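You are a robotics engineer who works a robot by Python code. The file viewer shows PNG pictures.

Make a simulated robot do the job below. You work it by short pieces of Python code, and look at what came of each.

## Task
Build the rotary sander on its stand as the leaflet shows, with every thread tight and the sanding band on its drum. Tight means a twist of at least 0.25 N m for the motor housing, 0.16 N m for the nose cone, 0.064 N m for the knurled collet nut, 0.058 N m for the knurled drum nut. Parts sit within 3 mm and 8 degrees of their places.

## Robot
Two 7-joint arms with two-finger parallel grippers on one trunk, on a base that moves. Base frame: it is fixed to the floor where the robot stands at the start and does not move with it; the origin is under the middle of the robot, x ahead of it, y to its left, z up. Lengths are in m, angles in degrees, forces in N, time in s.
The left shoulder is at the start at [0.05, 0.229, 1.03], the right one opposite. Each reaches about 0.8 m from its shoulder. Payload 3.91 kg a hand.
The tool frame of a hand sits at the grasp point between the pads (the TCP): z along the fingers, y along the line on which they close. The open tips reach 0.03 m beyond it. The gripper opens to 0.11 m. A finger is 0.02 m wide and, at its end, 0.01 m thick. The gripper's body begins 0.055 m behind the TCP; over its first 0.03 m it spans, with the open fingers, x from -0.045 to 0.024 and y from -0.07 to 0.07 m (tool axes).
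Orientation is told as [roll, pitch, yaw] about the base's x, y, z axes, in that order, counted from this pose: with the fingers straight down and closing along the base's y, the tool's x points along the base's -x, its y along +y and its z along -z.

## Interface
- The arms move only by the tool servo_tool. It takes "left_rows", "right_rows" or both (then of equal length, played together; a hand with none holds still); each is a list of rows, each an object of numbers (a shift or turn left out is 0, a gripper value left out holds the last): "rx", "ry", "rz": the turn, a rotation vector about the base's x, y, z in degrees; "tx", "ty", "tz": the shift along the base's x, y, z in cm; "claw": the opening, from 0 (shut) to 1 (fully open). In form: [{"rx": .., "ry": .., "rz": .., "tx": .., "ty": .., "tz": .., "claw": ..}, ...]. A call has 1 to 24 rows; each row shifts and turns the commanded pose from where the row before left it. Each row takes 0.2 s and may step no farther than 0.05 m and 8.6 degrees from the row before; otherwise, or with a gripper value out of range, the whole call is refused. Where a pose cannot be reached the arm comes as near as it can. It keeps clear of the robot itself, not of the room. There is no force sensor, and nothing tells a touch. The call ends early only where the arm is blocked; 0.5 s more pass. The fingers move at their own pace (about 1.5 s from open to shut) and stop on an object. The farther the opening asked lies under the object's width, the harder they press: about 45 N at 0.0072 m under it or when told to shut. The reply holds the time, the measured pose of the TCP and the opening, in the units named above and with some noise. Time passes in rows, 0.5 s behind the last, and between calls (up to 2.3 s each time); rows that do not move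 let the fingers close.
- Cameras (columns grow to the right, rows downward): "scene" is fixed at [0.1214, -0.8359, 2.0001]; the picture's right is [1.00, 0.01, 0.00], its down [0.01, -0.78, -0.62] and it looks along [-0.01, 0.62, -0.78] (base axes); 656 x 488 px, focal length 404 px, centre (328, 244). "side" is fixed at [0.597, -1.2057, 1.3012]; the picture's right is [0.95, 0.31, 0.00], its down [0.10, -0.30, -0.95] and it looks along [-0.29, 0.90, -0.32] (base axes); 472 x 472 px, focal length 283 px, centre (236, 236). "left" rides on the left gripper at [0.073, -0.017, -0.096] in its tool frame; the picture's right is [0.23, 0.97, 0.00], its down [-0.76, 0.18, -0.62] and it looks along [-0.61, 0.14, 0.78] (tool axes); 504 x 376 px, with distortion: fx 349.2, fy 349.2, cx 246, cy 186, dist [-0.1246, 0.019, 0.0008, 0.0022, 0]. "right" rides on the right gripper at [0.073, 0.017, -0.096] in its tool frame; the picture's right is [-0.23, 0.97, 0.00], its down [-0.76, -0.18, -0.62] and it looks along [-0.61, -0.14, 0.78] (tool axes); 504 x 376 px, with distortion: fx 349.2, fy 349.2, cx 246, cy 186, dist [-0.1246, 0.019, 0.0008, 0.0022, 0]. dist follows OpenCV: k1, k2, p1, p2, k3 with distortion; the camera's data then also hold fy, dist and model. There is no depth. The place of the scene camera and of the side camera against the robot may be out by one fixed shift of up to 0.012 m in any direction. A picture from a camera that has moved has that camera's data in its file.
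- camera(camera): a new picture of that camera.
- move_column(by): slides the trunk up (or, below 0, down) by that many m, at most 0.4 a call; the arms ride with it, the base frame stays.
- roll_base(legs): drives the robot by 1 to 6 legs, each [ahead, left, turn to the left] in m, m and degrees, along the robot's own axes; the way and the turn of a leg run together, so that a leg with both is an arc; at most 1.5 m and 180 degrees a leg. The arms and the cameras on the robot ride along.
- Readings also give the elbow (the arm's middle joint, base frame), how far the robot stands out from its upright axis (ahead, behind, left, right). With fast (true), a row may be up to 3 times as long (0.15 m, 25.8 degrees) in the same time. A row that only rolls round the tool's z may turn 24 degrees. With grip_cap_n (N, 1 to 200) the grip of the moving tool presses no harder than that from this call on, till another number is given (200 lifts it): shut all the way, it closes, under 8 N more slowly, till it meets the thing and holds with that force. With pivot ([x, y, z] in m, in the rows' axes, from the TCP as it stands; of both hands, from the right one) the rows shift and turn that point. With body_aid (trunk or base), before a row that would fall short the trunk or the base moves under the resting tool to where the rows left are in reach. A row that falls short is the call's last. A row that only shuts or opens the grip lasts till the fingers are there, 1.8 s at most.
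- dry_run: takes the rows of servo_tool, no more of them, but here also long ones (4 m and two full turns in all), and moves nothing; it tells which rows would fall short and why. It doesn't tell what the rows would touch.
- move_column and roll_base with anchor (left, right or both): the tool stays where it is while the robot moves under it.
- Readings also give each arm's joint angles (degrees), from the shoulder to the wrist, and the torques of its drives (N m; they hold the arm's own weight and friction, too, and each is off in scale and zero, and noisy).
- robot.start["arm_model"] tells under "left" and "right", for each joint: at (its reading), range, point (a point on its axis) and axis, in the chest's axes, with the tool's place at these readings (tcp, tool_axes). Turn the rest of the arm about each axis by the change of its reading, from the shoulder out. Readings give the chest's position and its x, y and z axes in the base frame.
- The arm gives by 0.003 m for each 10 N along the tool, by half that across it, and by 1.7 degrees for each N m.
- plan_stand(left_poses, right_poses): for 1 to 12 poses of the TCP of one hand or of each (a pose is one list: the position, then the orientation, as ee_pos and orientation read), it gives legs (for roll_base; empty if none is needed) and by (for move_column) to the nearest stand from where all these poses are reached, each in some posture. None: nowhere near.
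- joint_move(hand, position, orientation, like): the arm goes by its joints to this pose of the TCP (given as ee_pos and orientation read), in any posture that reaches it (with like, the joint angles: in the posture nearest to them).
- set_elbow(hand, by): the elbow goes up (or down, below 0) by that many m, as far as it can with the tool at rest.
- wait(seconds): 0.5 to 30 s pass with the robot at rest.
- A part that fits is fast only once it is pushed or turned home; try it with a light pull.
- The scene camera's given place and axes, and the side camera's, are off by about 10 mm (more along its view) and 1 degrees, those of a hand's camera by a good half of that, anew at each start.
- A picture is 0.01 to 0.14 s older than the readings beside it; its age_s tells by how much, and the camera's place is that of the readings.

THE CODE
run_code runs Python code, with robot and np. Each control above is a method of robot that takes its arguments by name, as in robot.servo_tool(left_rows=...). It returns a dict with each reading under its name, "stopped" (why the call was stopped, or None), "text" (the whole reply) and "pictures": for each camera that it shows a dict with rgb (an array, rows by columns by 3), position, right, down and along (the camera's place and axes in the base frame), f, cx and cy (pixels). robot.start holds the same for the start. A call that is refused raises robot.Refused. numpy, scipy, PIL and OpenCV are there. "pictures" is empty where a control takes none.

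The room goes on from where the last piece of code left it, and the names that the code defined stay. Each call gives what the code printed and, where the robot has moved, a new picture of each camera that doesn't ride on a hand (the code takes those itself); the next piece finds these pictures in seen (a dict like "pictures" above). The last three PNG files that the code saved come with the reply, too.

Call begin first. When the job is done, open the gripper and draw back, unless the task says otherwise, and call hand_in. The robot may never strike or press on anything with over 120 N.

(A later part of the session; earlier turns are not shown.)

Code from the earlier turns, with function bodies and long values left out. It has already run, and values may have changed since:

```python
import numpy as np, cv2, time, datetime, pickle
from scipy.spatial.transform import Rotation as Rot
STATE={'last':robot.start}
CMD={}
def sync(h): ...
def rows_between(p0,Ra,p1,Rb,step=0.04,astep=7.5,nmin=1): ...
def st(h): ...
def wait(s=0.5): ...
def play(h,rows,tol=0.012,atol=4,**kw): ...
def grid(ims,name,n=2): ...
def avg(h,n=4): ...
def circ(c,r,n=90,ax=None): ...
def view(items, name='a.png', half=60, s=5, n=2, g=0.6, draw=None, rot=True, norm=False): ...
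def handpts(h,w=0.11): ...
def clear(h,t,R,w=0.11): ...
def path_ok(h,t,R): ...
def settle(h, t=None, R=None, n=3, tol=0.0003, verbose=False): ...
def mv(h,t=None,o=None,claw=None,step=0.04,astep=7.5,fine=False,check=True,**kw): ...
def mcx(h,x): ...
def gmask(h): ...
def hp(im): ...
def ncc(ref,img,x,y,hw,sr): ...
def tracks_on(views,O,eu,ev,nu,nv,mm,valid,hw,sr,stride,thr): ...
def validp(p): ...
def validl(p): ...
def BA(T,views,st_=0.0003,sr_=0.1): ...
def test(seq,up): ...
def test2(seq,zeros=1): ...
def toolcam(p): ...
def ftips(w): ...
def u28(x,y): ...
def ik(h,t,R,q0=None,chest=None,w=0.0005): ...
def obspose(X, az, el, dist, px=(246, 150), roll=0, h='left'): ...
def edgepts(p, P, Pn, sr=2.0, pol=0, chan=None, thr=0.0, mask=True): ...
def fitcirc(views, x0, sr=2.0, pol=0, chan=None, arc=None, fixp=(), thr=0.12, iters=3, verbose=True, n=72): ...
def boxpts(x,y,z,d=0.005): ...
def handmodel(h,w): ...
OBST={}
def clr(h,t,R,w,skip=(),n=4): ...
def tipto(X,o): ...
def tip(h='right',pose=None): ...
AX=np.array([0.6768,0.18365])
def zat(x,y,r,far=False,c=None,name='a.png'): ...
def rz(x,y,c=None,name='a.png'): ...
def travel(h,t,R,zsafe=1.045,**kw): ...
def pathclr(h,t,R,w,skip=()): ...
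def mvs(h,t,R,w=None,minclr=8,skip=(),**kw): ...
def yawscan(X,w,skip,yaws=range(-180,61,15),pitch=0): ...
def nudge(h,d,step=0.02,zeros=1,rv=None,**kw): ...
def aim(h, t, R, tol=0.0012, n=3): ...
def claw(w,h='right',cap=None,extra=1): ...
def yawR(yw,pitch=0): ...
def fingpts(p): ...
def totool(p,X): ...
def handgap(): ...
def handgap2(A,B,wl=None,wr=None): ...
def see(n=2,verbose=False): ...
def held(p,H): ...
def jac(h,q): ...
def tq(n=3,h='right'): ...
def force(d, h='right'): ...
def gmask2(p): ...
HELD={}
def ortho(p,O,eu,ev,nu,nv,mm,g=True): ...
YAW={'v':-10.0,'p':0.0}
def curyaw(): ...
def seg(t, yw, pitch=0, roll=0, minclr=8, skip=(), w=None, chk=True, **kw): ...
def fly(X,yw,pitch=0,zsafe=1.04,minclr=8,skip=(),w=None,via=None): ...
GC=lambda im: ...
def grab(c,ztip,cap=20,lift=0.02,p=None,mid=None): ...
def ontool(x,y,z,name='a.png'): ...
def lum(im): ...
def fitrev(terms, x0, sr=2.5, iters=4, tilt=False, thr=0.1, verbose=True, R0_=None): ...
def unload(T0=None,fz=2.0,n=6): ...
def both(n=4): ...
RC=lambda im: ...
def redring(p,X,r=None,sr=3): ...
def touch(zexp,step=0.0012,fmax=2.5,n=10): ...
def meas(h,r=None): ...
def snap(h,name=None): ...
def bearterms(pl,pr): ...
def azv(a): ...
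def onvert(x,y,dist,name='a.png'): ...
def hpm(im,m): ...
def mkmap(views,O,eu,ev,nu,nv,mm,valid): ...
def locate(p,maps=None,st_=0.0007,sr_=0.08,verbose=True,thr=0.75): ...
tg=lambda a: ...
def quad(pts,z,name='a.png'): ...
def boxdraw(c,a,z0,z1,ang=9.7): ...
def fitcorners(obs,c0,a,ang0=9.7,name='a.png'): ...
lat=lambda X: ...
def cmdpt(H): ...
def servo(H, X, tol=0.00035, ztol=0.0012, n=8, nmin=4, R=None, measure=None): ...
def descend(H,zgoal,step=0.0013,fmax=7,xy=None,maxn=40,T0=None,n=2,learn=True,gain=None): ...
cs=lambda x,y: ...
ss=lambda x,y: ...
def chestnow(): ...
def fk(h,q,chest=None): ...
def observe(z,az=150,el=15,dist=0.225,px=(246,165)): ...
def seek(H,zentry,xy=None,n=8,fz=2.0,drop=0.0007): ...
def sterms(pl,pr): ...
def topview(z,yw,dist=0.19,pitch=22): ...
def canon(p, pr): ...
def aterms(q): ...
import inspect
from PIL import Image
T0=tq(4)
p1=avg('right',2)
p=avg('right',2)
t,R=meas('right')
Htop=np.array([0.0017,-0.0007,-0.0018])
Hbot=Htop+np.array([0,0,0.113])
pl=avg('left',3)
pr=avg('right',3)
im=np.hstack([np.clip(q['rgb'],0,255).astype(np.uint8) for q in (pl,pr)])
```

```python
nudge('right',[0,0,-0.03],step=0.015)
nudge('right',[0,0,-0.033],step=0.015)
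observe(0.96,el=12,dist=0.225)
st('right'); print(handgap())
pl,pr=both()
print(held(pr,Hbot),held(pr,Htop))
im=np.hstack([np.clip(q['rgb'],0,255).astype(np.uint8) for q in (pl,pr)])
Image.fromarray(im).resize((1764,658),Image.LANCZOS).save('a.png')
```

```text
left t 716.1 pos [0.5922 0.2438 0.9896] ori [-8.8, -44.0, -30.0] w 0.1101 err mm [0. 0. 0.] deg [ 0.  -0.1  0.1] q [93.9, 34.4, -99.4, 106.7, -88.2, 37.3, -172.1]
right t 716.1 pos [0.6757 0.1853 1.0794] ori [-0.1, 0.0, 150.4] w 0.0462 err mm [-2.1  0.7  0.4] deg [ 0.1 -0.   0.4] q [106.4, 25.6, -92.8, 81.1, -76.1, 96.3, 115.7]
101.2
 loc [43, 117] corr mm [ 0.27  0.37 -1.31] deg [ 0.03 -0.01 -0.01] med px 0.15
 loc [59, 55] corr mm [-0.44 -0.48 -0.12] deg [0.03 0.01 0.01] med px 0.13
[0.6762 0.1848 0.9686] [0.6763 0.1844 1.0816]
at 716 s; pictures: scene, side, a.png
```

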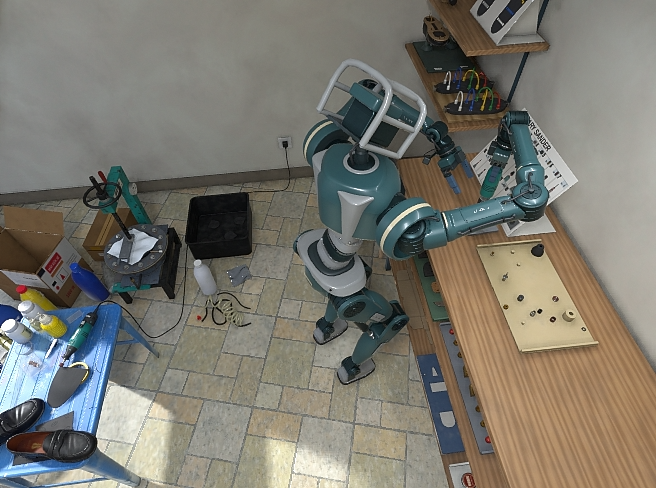

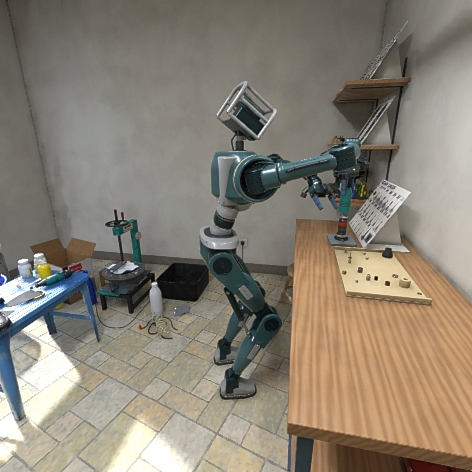

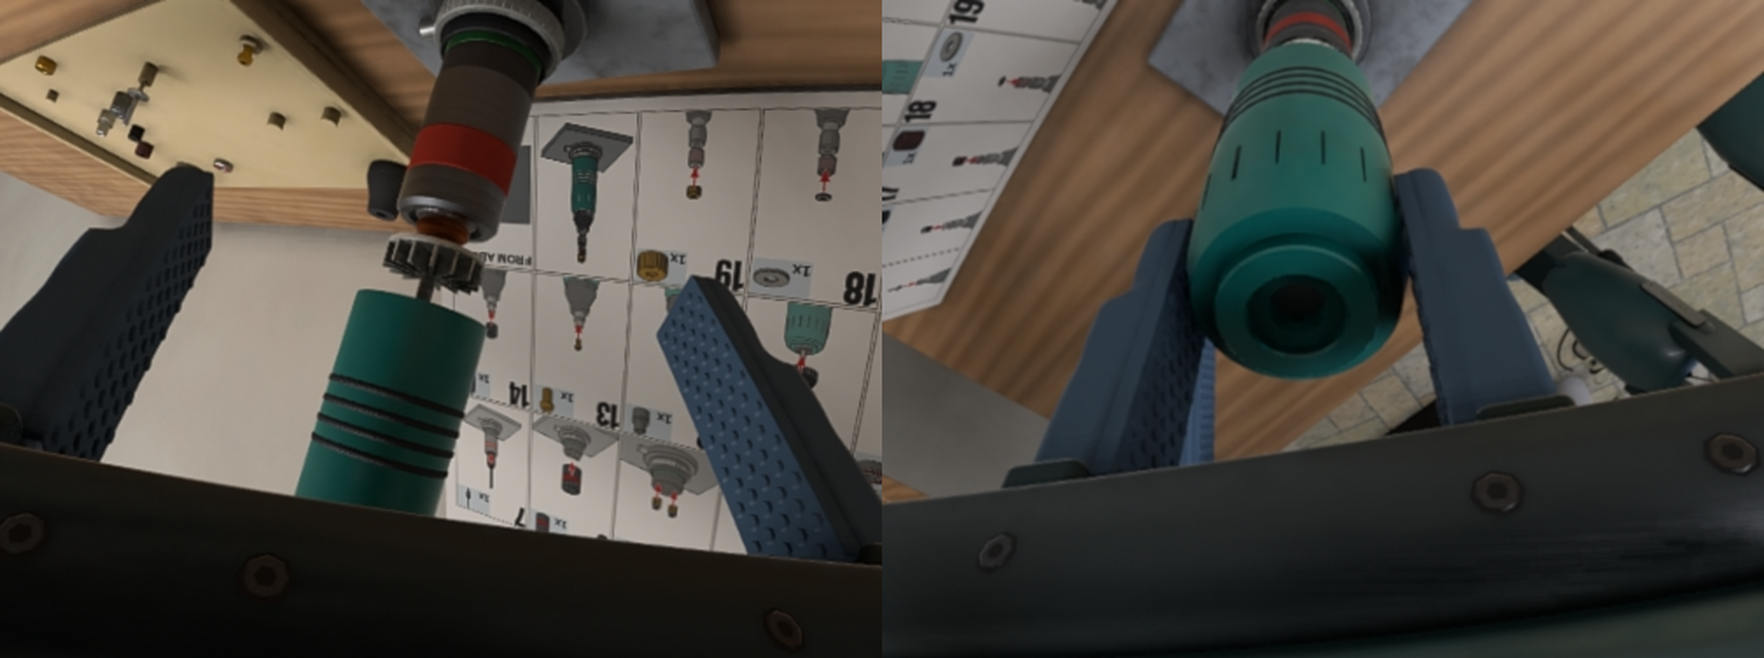

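```python
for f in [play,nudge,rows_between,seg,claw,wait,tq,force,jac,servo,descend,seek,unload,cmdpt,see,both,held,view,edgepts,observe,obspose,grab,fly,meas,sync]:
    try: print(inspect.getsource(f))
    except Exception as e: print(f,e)
x0=held(pr,Hbot)
terms=[(pl,'s',(0.002,0.028),0.024,1,0),(pl,'s',(0.002,0.028),0.024,-1,0),(pl,'s',(0.056,0.068),0.024,1,0),(pl,'s',(0.056,0.068),0.024,-1,0),(pl,'c',0,0.024,(0,80),0),(pr,'c',0,0.024,(0,70),0),(pr,'s',(0.003,0.028),0.024,1,0),(pr,'s',(0.003,0.028),0.024,-1,0)]
x=fitrev(terms,x0,sr=4)
D=[circ(x[:3],0.024),circ(x[:3]+[0,0,0.06],0.024),circ(x[:3]+[0,0,0.113],0.0162)]
view([(pl,x[:3]+[0,0,0.02]),(pr,x[:3]+[0,0,0.06])],half=110,s=3,draw=D)
```

```text
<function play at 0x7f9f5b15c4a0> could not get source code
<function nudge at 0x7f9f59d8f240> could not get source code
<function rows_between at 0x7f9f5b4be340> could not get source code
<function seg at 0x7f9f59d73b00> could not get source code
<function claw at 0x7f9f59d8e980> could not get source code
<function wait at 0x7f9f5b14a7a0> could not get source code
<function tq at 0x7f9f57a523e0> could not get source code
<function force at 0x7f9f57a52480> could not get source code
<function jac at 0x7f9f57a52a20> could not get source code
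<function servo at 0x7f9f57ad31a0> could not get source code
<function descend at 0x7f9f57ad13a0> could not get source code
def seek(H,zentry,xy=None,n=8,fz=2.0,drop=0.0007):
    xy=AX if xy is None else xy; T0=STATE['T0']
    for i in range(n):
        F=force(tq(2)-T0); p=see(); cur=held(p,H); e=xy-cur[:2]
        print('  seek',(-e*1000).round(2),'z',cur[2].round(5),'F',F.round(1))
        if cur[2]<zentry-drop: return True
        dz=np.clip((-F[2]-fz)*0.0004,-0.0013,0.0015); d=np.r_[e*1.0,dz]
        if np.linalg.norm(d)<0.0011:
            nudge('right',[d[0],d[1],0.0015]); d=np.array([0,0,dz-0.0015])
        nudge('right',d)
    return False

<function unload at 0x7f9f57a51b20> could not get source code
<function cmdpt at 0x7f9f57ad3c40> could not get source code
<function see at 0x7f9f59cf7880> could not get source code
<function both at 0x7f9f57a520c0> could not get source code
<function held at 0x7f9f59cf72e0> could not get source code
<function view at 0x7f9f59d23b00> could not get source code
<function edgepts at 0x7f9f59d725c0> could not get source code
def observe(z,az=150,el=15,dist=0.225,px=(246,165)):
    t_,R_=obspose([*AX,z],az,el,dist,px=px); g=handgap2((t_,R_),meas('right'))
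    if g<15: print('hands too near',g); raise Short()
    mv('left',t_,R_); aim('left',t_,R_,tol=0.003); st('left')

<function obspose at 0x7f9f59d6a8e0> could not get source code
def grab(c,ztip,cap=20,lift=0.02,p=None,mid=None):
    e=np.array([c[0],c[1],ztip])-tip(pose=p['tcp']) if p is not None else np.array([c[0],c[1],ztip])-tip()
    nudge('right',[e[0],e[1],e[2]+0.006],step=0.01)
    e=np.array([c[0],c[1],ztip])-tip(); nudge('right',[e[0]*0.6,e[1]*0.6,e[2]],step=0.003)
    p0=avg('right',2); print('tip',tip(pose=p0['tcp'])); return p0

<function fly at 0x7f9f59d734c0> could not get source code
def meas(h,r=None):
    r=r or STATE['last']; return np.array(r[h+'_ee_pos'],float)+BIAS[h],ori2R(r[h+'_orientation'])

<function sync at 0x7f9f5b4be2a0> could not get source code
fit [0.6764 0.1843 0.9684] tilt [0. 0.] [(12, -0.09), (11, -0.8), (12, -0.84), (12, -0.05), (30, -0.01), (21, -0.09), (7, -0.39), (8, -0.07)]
at 716 s; pictures: a.png
```

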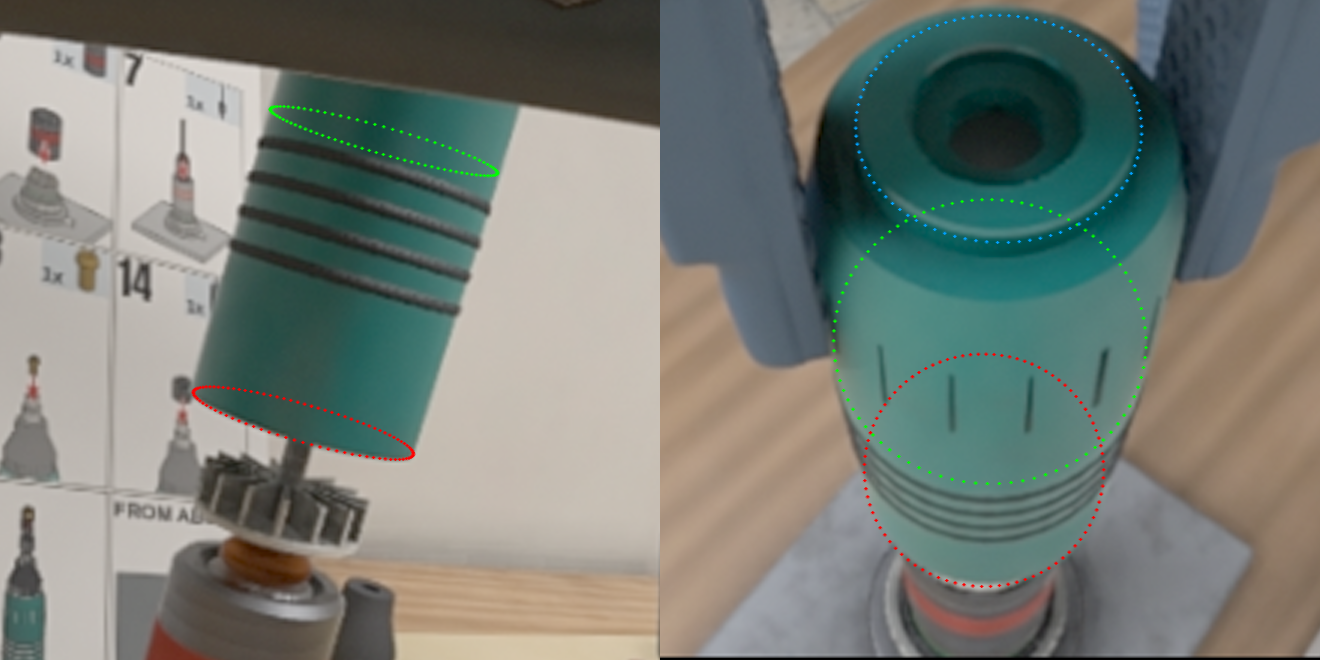

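```python
Hbot=totool(pr,x[:3]); print(Hbot*1000)
Htop=Hbot-np.array([0,0,0.1135])
servo(Hbot,[AX[0],AX[1],0.960],R=yawR(-210),n=5)
T0=tq(4); STATE['T0']=T0
descend(Hbot,0.925,step=0.005,fmax=4,T0=T0)
pl=avg('left',2); pr=avg('right',2)
im=np.hstack([np.clip(q['rgb'],0,255).astype(np.uint8) for q in (pl,pr)])
Image.fromarray(im).resize((1764,658),Image.LANCZOS).save('a.png')
```

```text
[  2.1841  -0.3335 111.4602]
  err [ 0.4 -0.6 -8.4]  err [-0.31  0.99  0.27]  err [-0.62  0.   -1.64]  err [ 0.39 -0.26 -1.23]  err [0.19 0.51 1.53]
  at [-0.27 -0.31] z 0.95861 lag 0.0 F [0. 0. 0.] w 0.0462
  at [-0.29 -0.21] z 0.95338 lag -0.2 F [ 0.1  0.1 -0.1] w 0.0462
  at [-0.13 -1.19] z 0.94817 lag -0.4 F [-0.   0.1 -0.6] w 0.0462
  at [-0.78  0.42] z 0.94327 lag -0.3 F [-0.1 -0.1  0.4] w 0.0462
  at [0.21 0.56] z 0.93785 lag -0.8 F [0.1 0.2 0.1] w 0.0462
  at [-0.68  0.47] z 0.93371 lag 0.1 F [ 0.2  0.2 -0.2] w 0.0462
  at [-0.76  0.69] z 0.92941 lag 0.8 F [ 0.2  0.1 -0.2] w 0.0462
  at [-0.25  0.41] z 0.92431 lag 0.7 F [-0.4  0.7 -1.3] w 0.0462
  reached
at 728 s; pictures: scene, side, a.png
```

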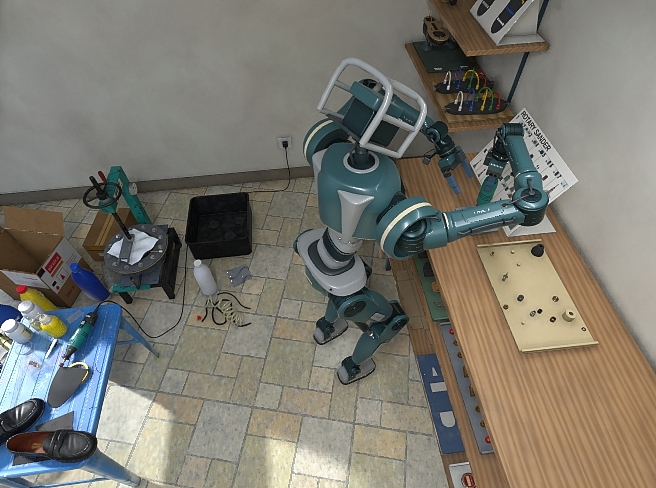

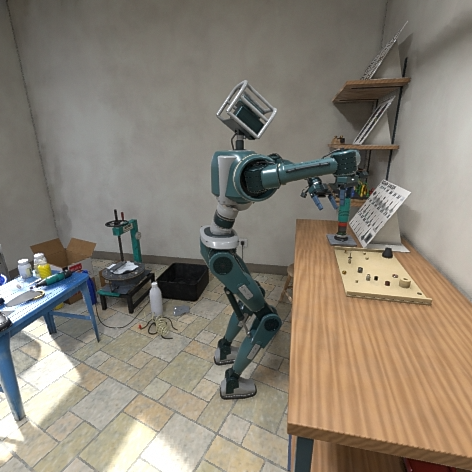

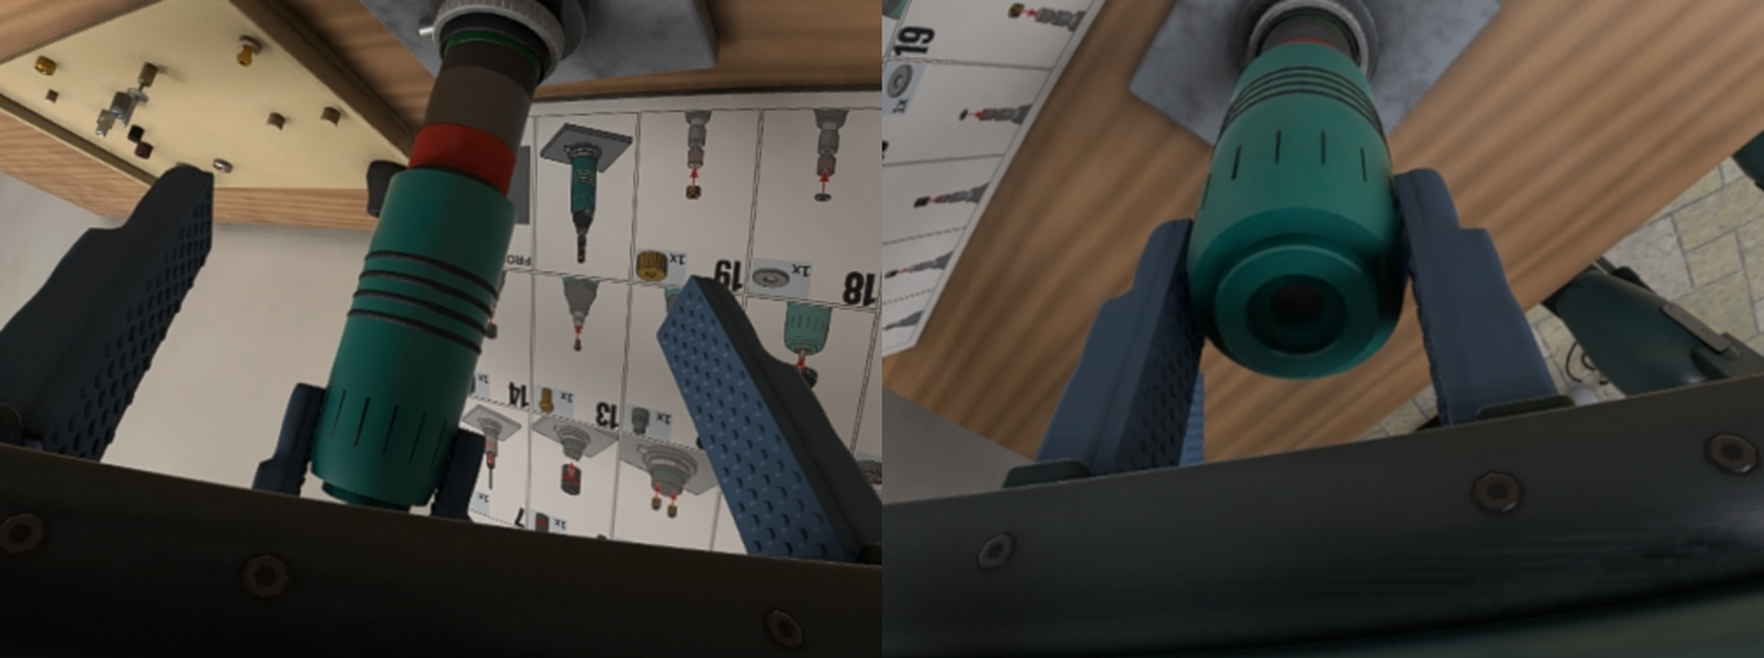

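```python
descend(Hbot,0.895,step=0.003,fmax=5,T0=T0)
descend(Hbot,0.871,step=0.005,fmax=5,T0=T0)
observe(0.90,el=14,dist=0.235)
pl,pr=both()
print(held(pr,Hbot))
im=np.hstack([np.clip(q['rgb'],0,255).astype(np.uint8) for q in (pl,pr)])
Image.fromarray(im).resize((1764,658),Image.LANCZOS).save('a.png')
```

```text
at [-0.25  0.42] z 0.92433 lag 0.0 F [0. 0. 0.] w 0.0462
  at [0.31 0.51] z 0.92069 lag -0.6 F [0.2 0.4 0.3] w 0.0462
  at [0.29 0.88] z 0.9178 lag -0.5 F [ 0.1  0.7 -0. ] w 0.0462
  at [0.34 0.74] z 0.91499 lag -0.3 F [ 0.   0.5 -0.5] w 0.0462
  at [0.26 0.73] z 0.91228 lag -0.0 F [ 0.1  0.3 -0.4] w 0.0462
  at [0.33 0.73] z 0.90899 lag -0.3 F [0.  0.3 0.1] w 0.0462
  at [0.28 0.68] z 0.90571 lag -0.6 F [-0.   0.2  0. ] w 0.0462
  at [-0.09  0.57] z 0.90256 lag -0.8 F [-0.1  0.2  0.4] w 0.0462
  at [-0.02  0.51] z 0.89973 lag -0.6 F [ 0.   0.2 -0.2] w 0.0462
  at [-0.57  0.31] z 0.89636 lag -1.0 F [-0.3  0.5  0.2] w 0.0462
  at [-0.54  0.37] z 0.89301 lag -1.3 F [-0.3  0.4 -0. ] w 0.0462
  reached
  at [-0.54  0.36] z 0.89301 lag 0.0 F [0. 0. 0.] w 0.0462
  at [-0.61  0.34] z 0.88871 lag 0.7 F [-0.   0.2  0.1] w 0.0462
  at [-0.55  0.29] z 0.88359 lag 0.6 F [-0.1  0.1  0.4] w 0.0462
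  at [-0.59 -0.27] z 0.87855 lag 0.5 F [-0.1  0.3 -0.3] w 0.0462
  at [-0.65 -0.16] z 0.87334 lag 0.3 F [-0.1  0.1  0.6] w 0.0462
  at [-1.28  0.12] z 0.86762 lag -0.4 F [-0.1  0.2  0.2] w 0.0462
  reached
left t 746.2 pos [0.5846 0.2476 0.9396] ori [-9.5, -41.8, -29.4] w 0.1101 err mm [0. 0. 0.] deg [-0.3  0.3  0.2] q [89.1, 34.3, -102.5, 106.2, -92.9, 35.1, -171.7]
 loc [173, 49] corr mm [-0.14  1.32 -0.1 ] deg [0.06 0.01 0.08] med px 0.17
 loc [98, 18] corr mm [-1.17 -0.16 -0.45] deg [-0.05  0.05 -0.04] med px 0.16
[0.6756 0.1838 0.8676]
at 746 s; pictures: scene, side, a.png
```

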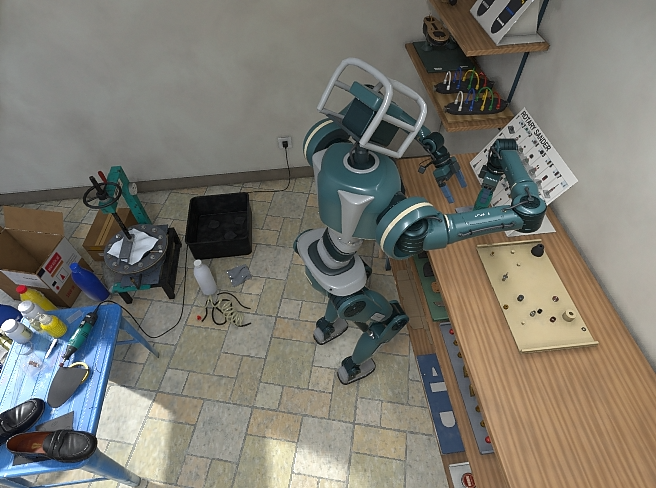

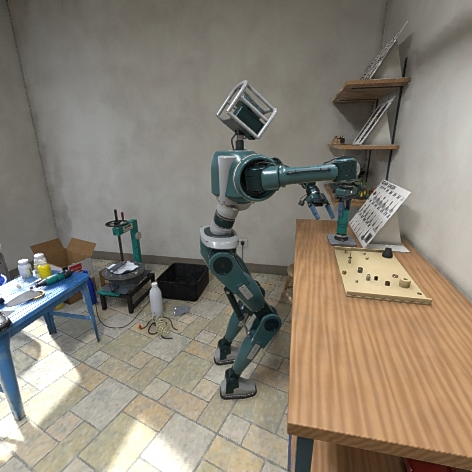

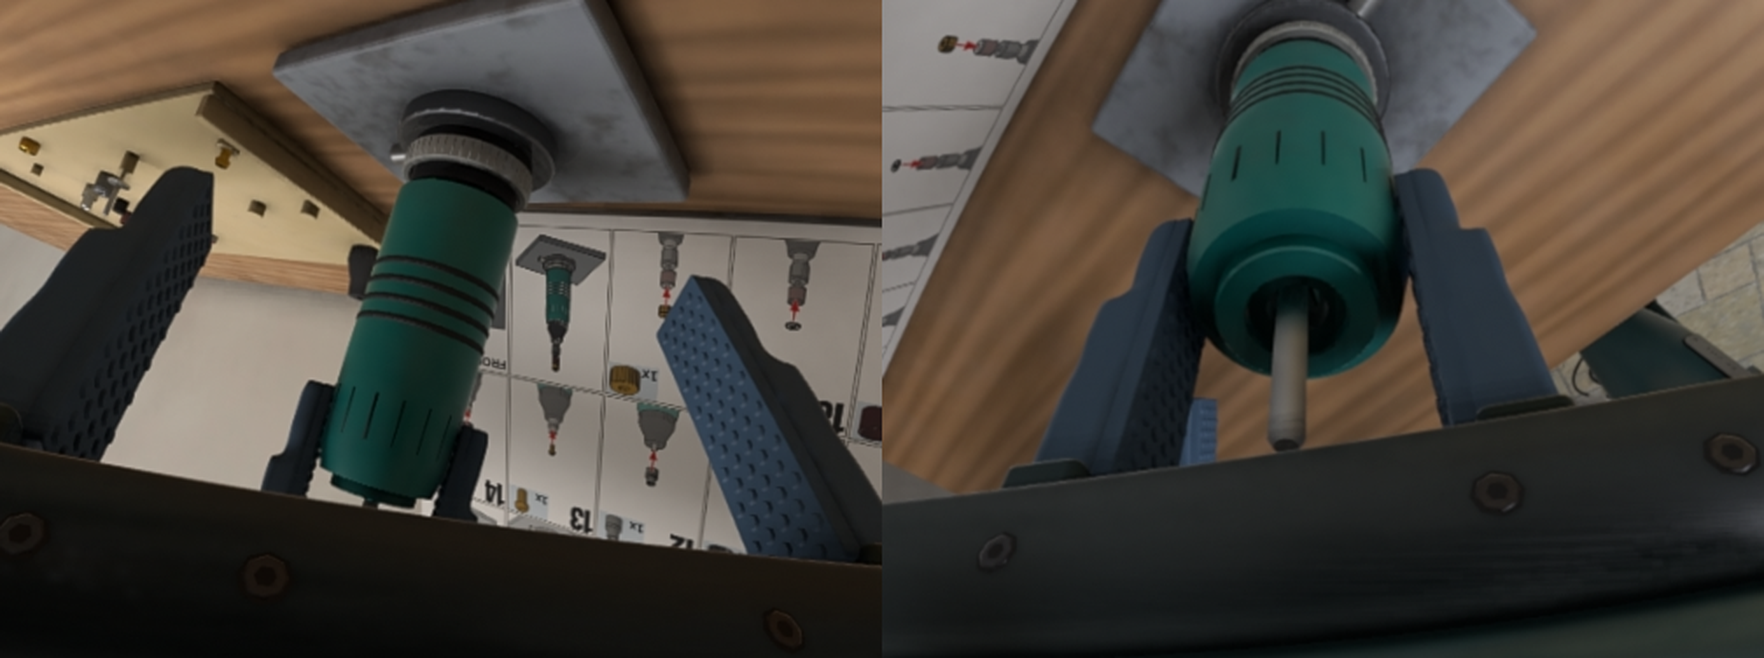

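```python
T0=tq(4); STATE['T0']=T0
descend(Hbot,0.856,step=0.0013,fmax=5,T0=T0)
pl,pr=both()
x0=held(pr,Hbot); print(x0)
def hfit(pl,x0,pr=None):
    terms=[(pl,'s',(0.003,0.028),0.0238,1,0),(pl,'s',(0.003,0.028),0.0238,-1,0),(pl,'s',(0.056,0.068),0.0238,1,0),(pl,'s',(0.056,0.068),0.0238,-1,0),(pl,'c',0,0.0238,(0,80),0)]
    if pr is not None: terms+=[(pr,'c',0,0.0238,(0,70),0),(pr,'s',(0.003,0.028),0.0238,1,0),(pr,'s',(0.003,0.028),0.0238,-1,0)]
    return fitrev(terms,x0,sr=2.5)
x=hfit(pl,x0,pr)
view([(pl,x[:3]),(pr,x[:3]+[0,0,0.113])],half=65,s=5,draw=[circ(x[:3],0.0238,n=30)])
```

```text
at [-1.22  0.08] z 0.86763 lag 0.0 F [0. 0. 0.] w 0.0462
  at [-0.87  0.61] z 0.8661 lag -0.2 F [-0.1  0.6 -0.7] w 0.0462
  at [-0.83  0.64] z 0.86553 lag 0.5 F [ 0.1  0.3 -0.4] w 0.0462
  at [-0.82  0.61] z 0.86414 lag 0.4 F [ 0.1  0.1 -0.4] w 0.0462
  at [ 0.16 -0.13] z 0.86211 lag -0.3 F [-0.7  0.6  0.3] w 0.0462
  at [ 0.2  -0.14] z 0.86216 lag 1.0 F [-1.4  2.4 -2.8] w 0.0462
  at [ 0.21 -0.15] z 0.86209 lag 2.3 F [-1.4  2.7 -4.5] w 0.0462
  at [ 0.25 -0.15] z 0.86217 lag 3.6 F [ 0.1  4.8 -6.3] w 0.0462
  blocked
 loc [175, 47] corr mm [-0.06  1.32  0.28] deg [ 0.03 -0.01  0.07] med px 0.14
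 loc [104, 15] corr mm [-1.54 -0.47  0.42] deg [0.   0.05 0.01] med px 0.16
[0.6771 0.1835 0.8622]
fit [0.6764 0.1841 0.8617] tilt [0. 0.] [(7, -0.69), (11, -0.25), (12, -0.95), (12, -0.18), (28, 0.02), (1, -0.92), (12, -0.24), (12, -0.09)]
at 755 s; pictures: scene, side, a.png
```

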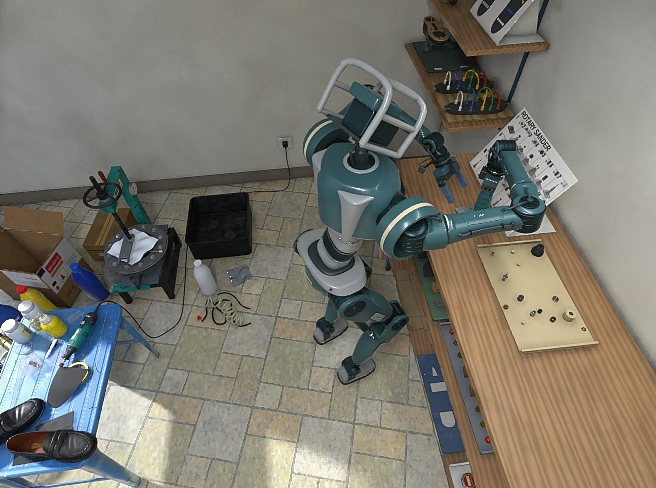

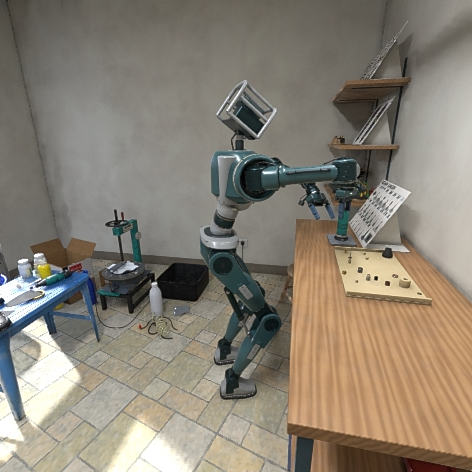

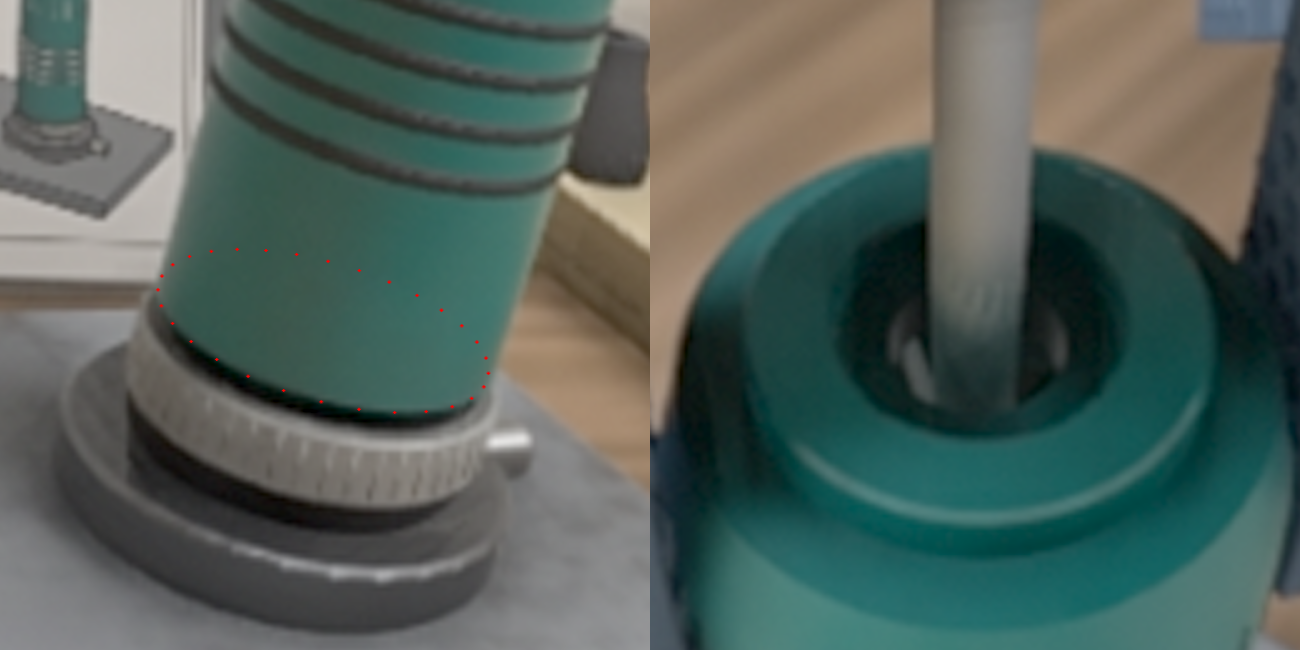

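```python
print([ (k,np.round(v,3)) for k,v in STATE['last'].items() if 'torque' in k])
print(YAW, curyaw())
def turn(H,dyaw,dz=0.0,dxy=(0,0),step=8.0,zeros=1,**kw):
    p0,R0=CMD['right']; p0=p0.copy(); R0=R0.copy(); n=max(1,int(np.ceil(abs(dyaw)/step))); C=p0+R0@H; rows=[]; pp=p0; y0=curyaw()
    for i in range(1,n+1):
        R=Rot.from_rotvec([0,0,dyaw*i/n],degrees=True).as_matrix()@R0
        p_=C+np.array([dxy[0],dxy[1],dz])*i/n-R@H; d=(p_-pp)*100; pp=p_
        rows.append(dict(tx=d[0],ty=d[1],tz=d[2],rz=dyaw/n))
    play('right',rows+[dict(tx=0)]*zeros,**kw)
    YAW['v']=y0+dyaw
F=force(tq(3)-T0); print(F)
nudge('right',[-F[0]*0.00025,-F[1]*0.00025,0.0007])
T=tq(3); print(force(T-T0),T[6]-T0[6]); st('right')
for i in range(3):
    turn(Hbot,-16,dz=-0.0001)
    T=tq(3); p=see(); print(curyaw(),force(T-T0).round(1),'twist',round(T[6]-T0[6],3),(held(p,Hbot)-[*AX,0])*1000, STATE['last']['right_joint angles'])
pl,pr=both()
x=hfit(pl,held(pr,Hbot))
view([(pl,x[:3]),(pr,x[:3]+[0,0,0.113])],half=65,s=5,draw=[circ(x[:3],0.0238,n=30)])
```

```text
[('left_joint torques', array([12.08,  0.77,  6.66,  1.39,  0.01, -0.65,  0.05])), ('right_joint torques', array([10.38, -1.03,  8.96, -0.69, -0.25, -1.19,  0.11]))]
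{'v': np.float64(-210.0), 'p': 0.0} -210.20000000000005
[ 0.1972  5.0673 -6.3697]
[-0.2781  1.4947 -4.3797] -0.03833333333333334
right t 757.7 pos [0.6773 0.1846 0.9734] ori [-0.1, 0.1, 149.8] w 0.0462 err mm [-0.2  0.9  2.5] deg [ 0.1 -0.   0.1] q [97.0, 26.9, -98.4, 85.4, -83.4, 85.3, 118.0]
-225.89982546698616 [-0.3  1.  -4. ] twist 0.032 [  0.1593  -0.2116 862.0404] [97.2, 26.9, -98.7, 85.4, -83.3, 85.2, 133.8]
-242.0999999999999 [-0.1  1.2 -3.9] twist 0.032 [  0.1347  -0.1837 861.7839] [97.4, 26.8, -99.0, 85.3, -83.1, 85.0, 149.9]
-257.79999999999995 [ 0.9  1.6 -4.3] twist 0.015 [  0.0623  -0.1747 861.6991] [98.7, 26.5, -101.5, 85.2, -81.6, 83.2, 165.3]
 loc [175, 45] corr mm [-0.1   1.33  0.25] deg [ 0.04 -0.01  0.07] med px 0.17
 loc [37, 32] corr mm [-1.39  0.44  0.41] deg [-0.    0.06  0.01] med px 0.17
fit [0.6728 0.1858 0.8634] tilt [0. 0.] [(11, -0.63), (11, -0.12), (12, -0.01), (12, 0.31), (30, -0.0)]
at 763 s; pictures: scene, side, a.png
```

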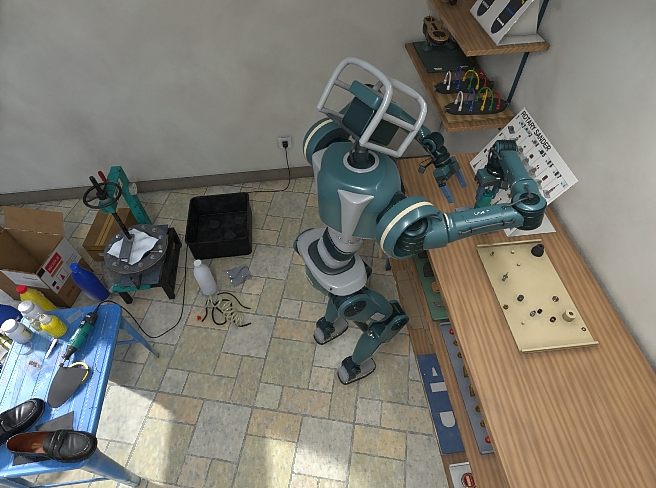

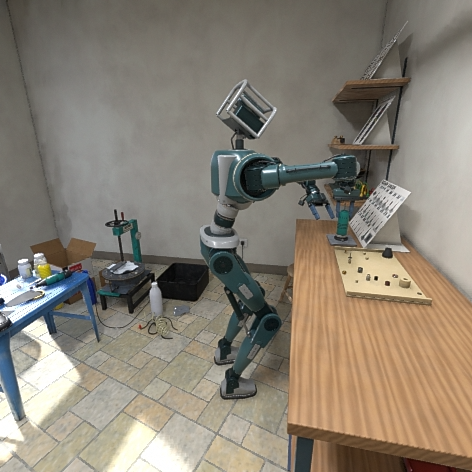

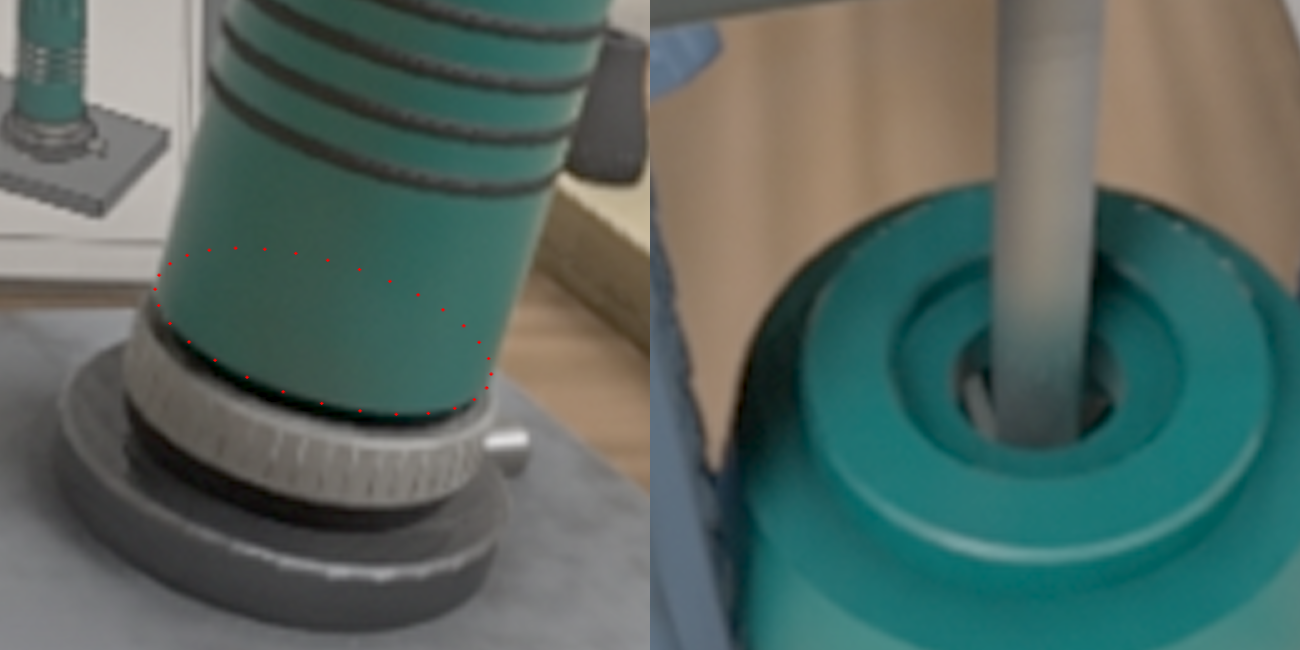

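```python
tR=meas('right')[0]
def sweepgap(pose,z=None):
    return min(handgap2(pose,(np.array([AX[0],AX[1],tR[2] if z is None else z]),yawR(y))) for y in range(-260,80,10))
for z in (0.90,0.93):
  for el in (8,14):
    for d in (0.235,0.26,0.28,0.30):
        ps=obspose([*AX,z],150,el,d,px=(246,165)); q,e=ik('left',*ps)
        print(z,el,d,round(sweepgap(ps)),ps[0].round(3),q.round(0),round(e,4))
```

```text
0.9 8 0.235 52 [0.581 0.249 0.925] [  91.   35. -110.  107.  -97.   22. -170.] 0.0002
0.9 8 0.26 66 [0.56  0.261 0.929] [  95.   39. -115.  111.  -96.   20. -170.] 0.0004
0.9 8 0.28 79 [0.543 0.271 0.932] [ 102.   40. -123.  115.  -94.   14. -170.] 0.001
0.9 8 0.3 95 [0.526 0.281 0.934] [ 112.   38. -137.  118.  -90.    5. -170.] 0.052
0.9 14 0.235 32 [0.584 0.247 0.937] [  97.   32. -113.  106.  -90.   27. -170.] 0.1282
0.9 14 0.26 46 [0.563 0.259 0.943] [  99.   36. -115.  111.  -90.   27. -170.] 0.1626
0.9 14 0.28 59 [0.546 0.269 0.948] [ 102.   39. -117.  114.  -90.   26. -170.] 0.2476
0.9 14 0.3 75 [0.53  0.279 0.953] [ 105.   42. -120.  118.  -90.   25. -170.] 0.3854
0.93 8 0.235 30 [0.581 0.249 0.955] [ 100.   34. -116.  109.  -90.   19. -170.] 0.0252
0.93 8 0.26 49 [0.56  0.261 0.959] [ 104.   38. -120.  113.  -90.   17. -170.] 0.0966
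0.93 8 0.28 67 [0.543 0.271 0.962] [ 107.   40. -124.  117.  -90.   16. -170.] 0.2071
0.93 8 0.3 86 [0.526 0.281 0.964] [ 111.   43. -128.  120.  -90.   14. -170.] 0.3648
0.93 14 0.235 12 [0.584 0.247 0.967] [  95.   34. -105.  107.  -90.   34. -170.] 0.2116
0.93 14 0.26 33 [0.563 0.259 0.973] [  97.   38. -106.  112.  -90.   35. -170.] 0.2758
0.93 14 0.28 51 [0.546 0.269 0.978] [  98.   42. -107.  115.  -90.   35. -170.] 0.3872
0.93 14 0.3 70 [0.53  0.279 0.983] [ 100.   46. -108.  119.  -90.   35. -170.] 0.5543
at 763 s; pictures: none, as the robot has not moved
```

```python
observe(0.90,el=8,dist=0.26)
nudge('right',[0,0,0.0016])
print(force(tq(2)-T0))
claw(0.060,extra=1)
BASE=[]
def logbase():
    T=tq(2); BASE.append((curyaw(),T,np.array(STATE['last']['right_joint angles']))); 
    t_,R_=meas('right'); print(round(curyaw()),T.round(2),((t_+R_@Hbot-[*AX,0])*1000).round(1),STATE['last']['right_joint angles'])
logbase()
while curyaw()<66:
    turn(Hbot,min(48,70-curyaw()))
    logbase()
pl=avg('left',2); pr=avg('right',2)
im=np.hstack([np.clip(q['rgb'],0,255).astype(np.uint8) for q in (pl,pr)])
Image.fromarray(im).resize((1764,658),Image.LANCZOS).save('a.png')
```

```text
left t 765.0 pos [0.5591 0.261  0.9284] ori [-8.9, -48.0, -29.9] w 0.1101 err mm [0. 0. 0.] deg [-0.  -0.1  0.1] q [90.1, 40.6, -108.9, 111.9, -98.0, 23.9, -171.0]
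[1.5666 0.7223 1.2099]
-258 [11.85  0.27  9.66 -1.02 -0.25 -0.01  0.1 ] [  3.   -1.  862.2] [99.3, 26.5, -101.4, 85.0, -81.1, 83.6, 165.1]
-210 [11.79  0.6   9.85 -0.9  -0.3   0.01  0.11] [  3.1  -1.  861.7] [97.5, 27.0, -99.0, 85.5, -82.8, 85.1, 117.7]
-162 [11.9   0.68  9.56 -0.78 -0.29 -0.04  0.14] [  0.7  -1.3 862.6] [96.4, 27.3, -97.8, 85.9, -83.9, 85.7, 70.0]
-114 [12.41  0.84  9.76 -0.5  -0.25 -0.02  0.1 ] [  2.5  -0.1 861.2] [95.1, 27.7, -96.0, 85.9, -85.4, 86.9, 21.9]
-66 [11.88  0.02 10.   -0.7  -0.26 -0.04  0.1 ] [  2.3  -2.5 861.9] [94.0, 27.8, -95.1, 85.3, -86.1, 87.2, -26.4]
-18 [12.06  0.68  9.75 -0.47 -0.25 -0.05  0.14] [  3.   -1.9 861.4] [93.0, 27.5, -93.7, 84.9, -87.1, 88.0, -74.6]
30 [12.    0.2   9.78 -0.54 -0.24 -0.04  0.12] [  1.9  -1.2 860. ] [92.1, 27.2, -92.5, 84.7, -88.1, 88.6, -122.3]
70 [12.12  0.57  9.73 -0.39 -0.27 -0.05  0.11] [  2.8  -2.4 861.7] [92.1, 27.3, -92.8, 85.2, -88.1, 88.2, -162.2]
at 782 s; pictures: scene, side, a.png
```

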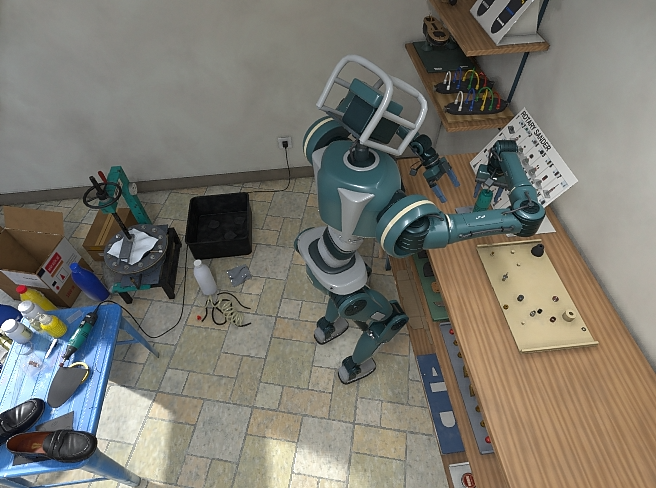

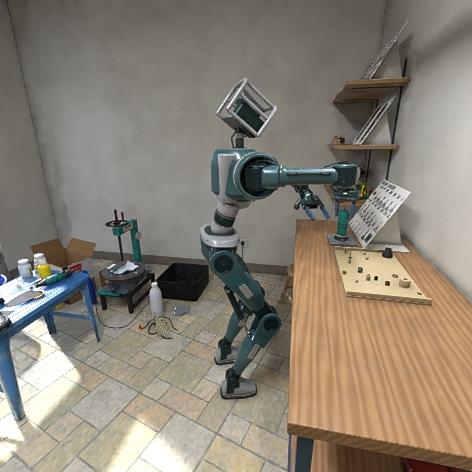

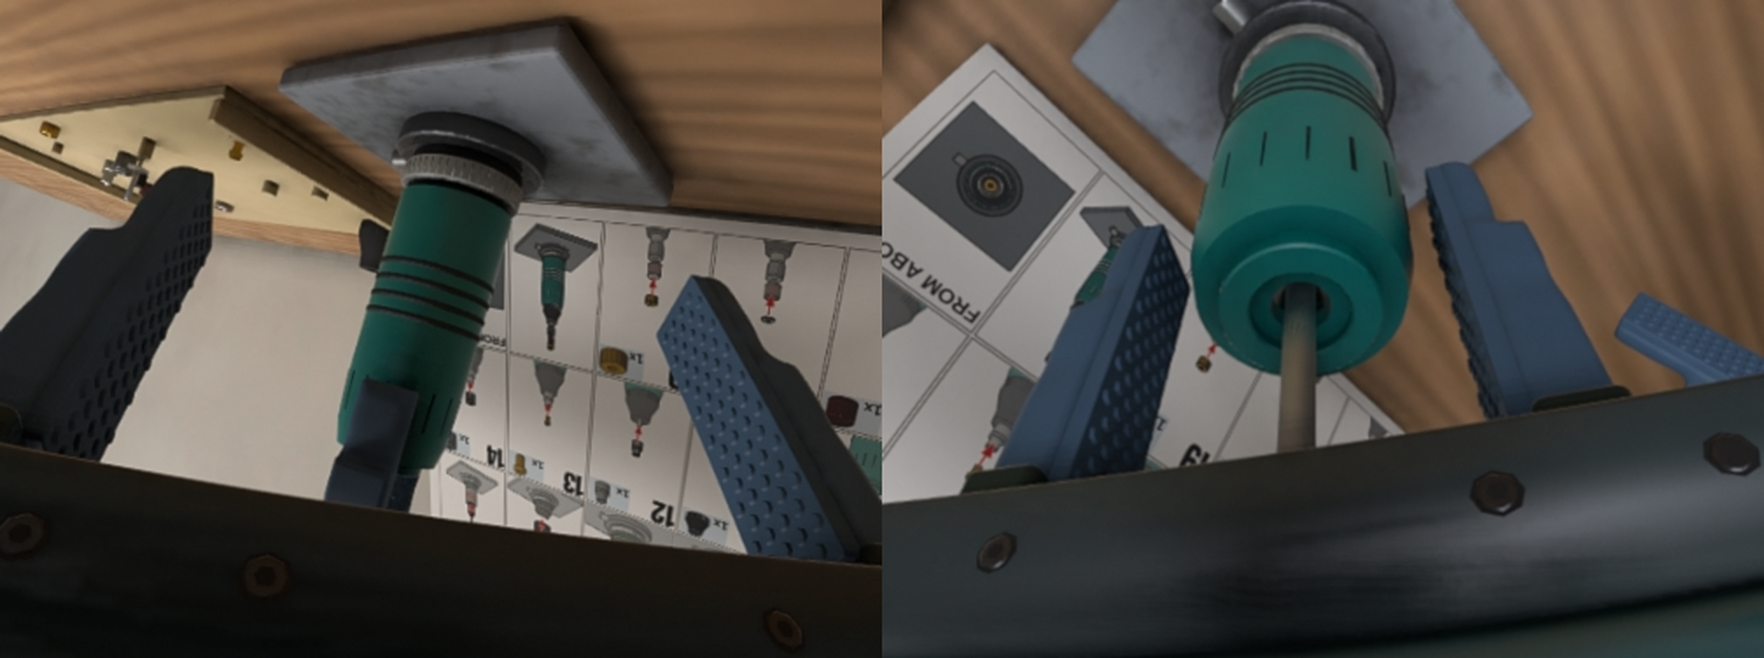

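```python
def basefit():
    A=np.array([[1,np.cos(np.radians(y)),np.sin(np.radians(y))] for y,_,_ in BASE]); T=np.array([t for _,t,_ in BASE])
    c=np.linalg.solve(A.T@A+np.diag([0,1,1]),A.T@T); c[1:,6]=0; c[0,6]=T[:,6].mean()
    return lambda y: np.array([1,np.cos(np.radians(y)),np.sin(np.radians(y))])@c
TB=basefit(); print(TB(0))
p=see(); e=AX-held(p,Hbot)[:2]; print(e*1000)
nudge('right',[e[0],e[1],0.0])
p=see(); print((held(p,Hbot)-[*AX,0])*1000)
claw(0.0,cap=12,extra=2)
def rd(n=2,H=None,vis=True):
    T=tq(n)-TB(curyaw()); F=force(T); s=''
    if H is not None:
        t_,R_=meas('right'); s=str(((t_+R_@H-[*AX,0])*1000).round(1))
        if vis:
            try: s+=' vis '+str(((held(see(),H)-[*AX,0])*1000).round(2))
            except Exception as e_: s+=' novis'
    print(round(curyaw()),'F',F.round(1),'twist %.3f'%T[6],s,'w',STATE['last']['right_gripper_width']); return F,T[6]
def screw(H,yend,chunk=24,stop=0.12,fz=2.5,pitch=0.003,vis=True,gxy=0.00022,n=2):
    F,tw=rd(n,H,vis)
    while curyaw()>yend+1:
        a=min(chunk,curyaw()-yend)
        dz=np.clip((-F[2]-fz)*0.00025,-0.0008,0.0008)-pitch*a/360
        turn(H,-a,dz=dz,dxy=np.clip(-F[:2]*gxy,-0.001,0.001))
        F,tw=rd(n,H,vis)
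        if tw>stop: print('twist up'); return True
    return False
screw(Hbot,-258)
pl,pr=both()
x=held(pr,Hbot)
view([(pl,x[:3]),(pr,x[:3]+[0,0,0.113])],half=65,s=5,draw=[circ(x[:3],0.0238,n=30)])
```

```text
[12.043   0.3621  9.8135 -0.5182 -0.2472 -0.0465  0.1106]
[-0.9778 -0.1017]
[  0.0483   0.1614 861.1542]
70 F [-0.1 -0.   0.2] twist -0.031 [  0.5  -0.9 860.8] vis [ -0.07   0.12 861.28] w 0.0461
46 F [ 2.7 -1.  -1.6] twist 0.009 [  0.1  -0.6 860.5] vis [ -0.19   0.1  861.26] w 0.0461
22 F [ 1.7 -0.   0. ] twist -0.006 [ -0.7  -1.3 860.3] vis [ -0.56  -0.06 860.93] w 0.0461
-2 F [ 1.7 -1.5 -2.1] twist 0.019 [ -0.8  -0.7 860.1] vis [ -0.37   0.16 860.85] w 0.0461
-26 F [-0.3 -3.5 -2.8] twist 0.004 [ -2.5   1.9 859.9] vis [ -0.31   0.58 860.55] w 0.0461
-50 F [ 1.  -1.8 -2.4] twist 0.009 [ -2.3   2.5 859.7] vis [ -0.04   0.51 860.35] w 0.0461
-74 F [-0.4 -4.2 -4.6] twist 0.014 [ -1.4   2.9 859.4] vis [  0.31   0.49 860.02] w 0.0461
-98 F [-1.8 -2.4 -2.2] twist 0.014 [  0.2   1.3 859.6] vis [  0.13   0.32 859.85] w 0.0459
-122 F [-1.8 -0.7 -3. ] twist -0.026 [  1.5   0.8 859.5] vis [  0.46   0.17 859.82] w 0.0459
-146 F [-1.7 -0.2 -3.1] twist -0.001 [  1.1   1.6 859. ] vis [  0.39   0.16 859.78] w 0.0457
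-170 F [-0.6  1.6 -2.2] twist 0.024 [  2.1   0.1 859.1] vis [  0.22  -0.61 859.51] w 0.0457
-194 F [-1.7  1.5 -0.6] twist 0.009 [  2.3  -0.2 858.8] vis [  0.15  -0.49 858.96] w 0.0457
-218 F [-0.3  3.6 -0.7] twist -0.001 [  2.8  -2.1 858.8] vis [  0.17  -0.42 858.75] w 0.0457
-242 F [-0.3  2.2 -2.5] twist 0.014 [  2.   -2.2 858.5] vis [  0.05  -0.17 858.27] w 0.0457
-258 F [-0.2 -0.3 -2.6] twist 0.014 [  1.6  -1.9 858.4] vis [ -0.1    0.16 858.17] w 0.0457
 loc [171, 86] corr mm [1.33 0.88 0.41] deg [ 0.07 -0.03 -0.02] med px 0.16
 loc [35, 30] corr mm [-1.21  1.65 -0.  ] deg [-0.01  0.07  0.04] med px 0.18
at 804 s; pictures: scene, side, a.png
```

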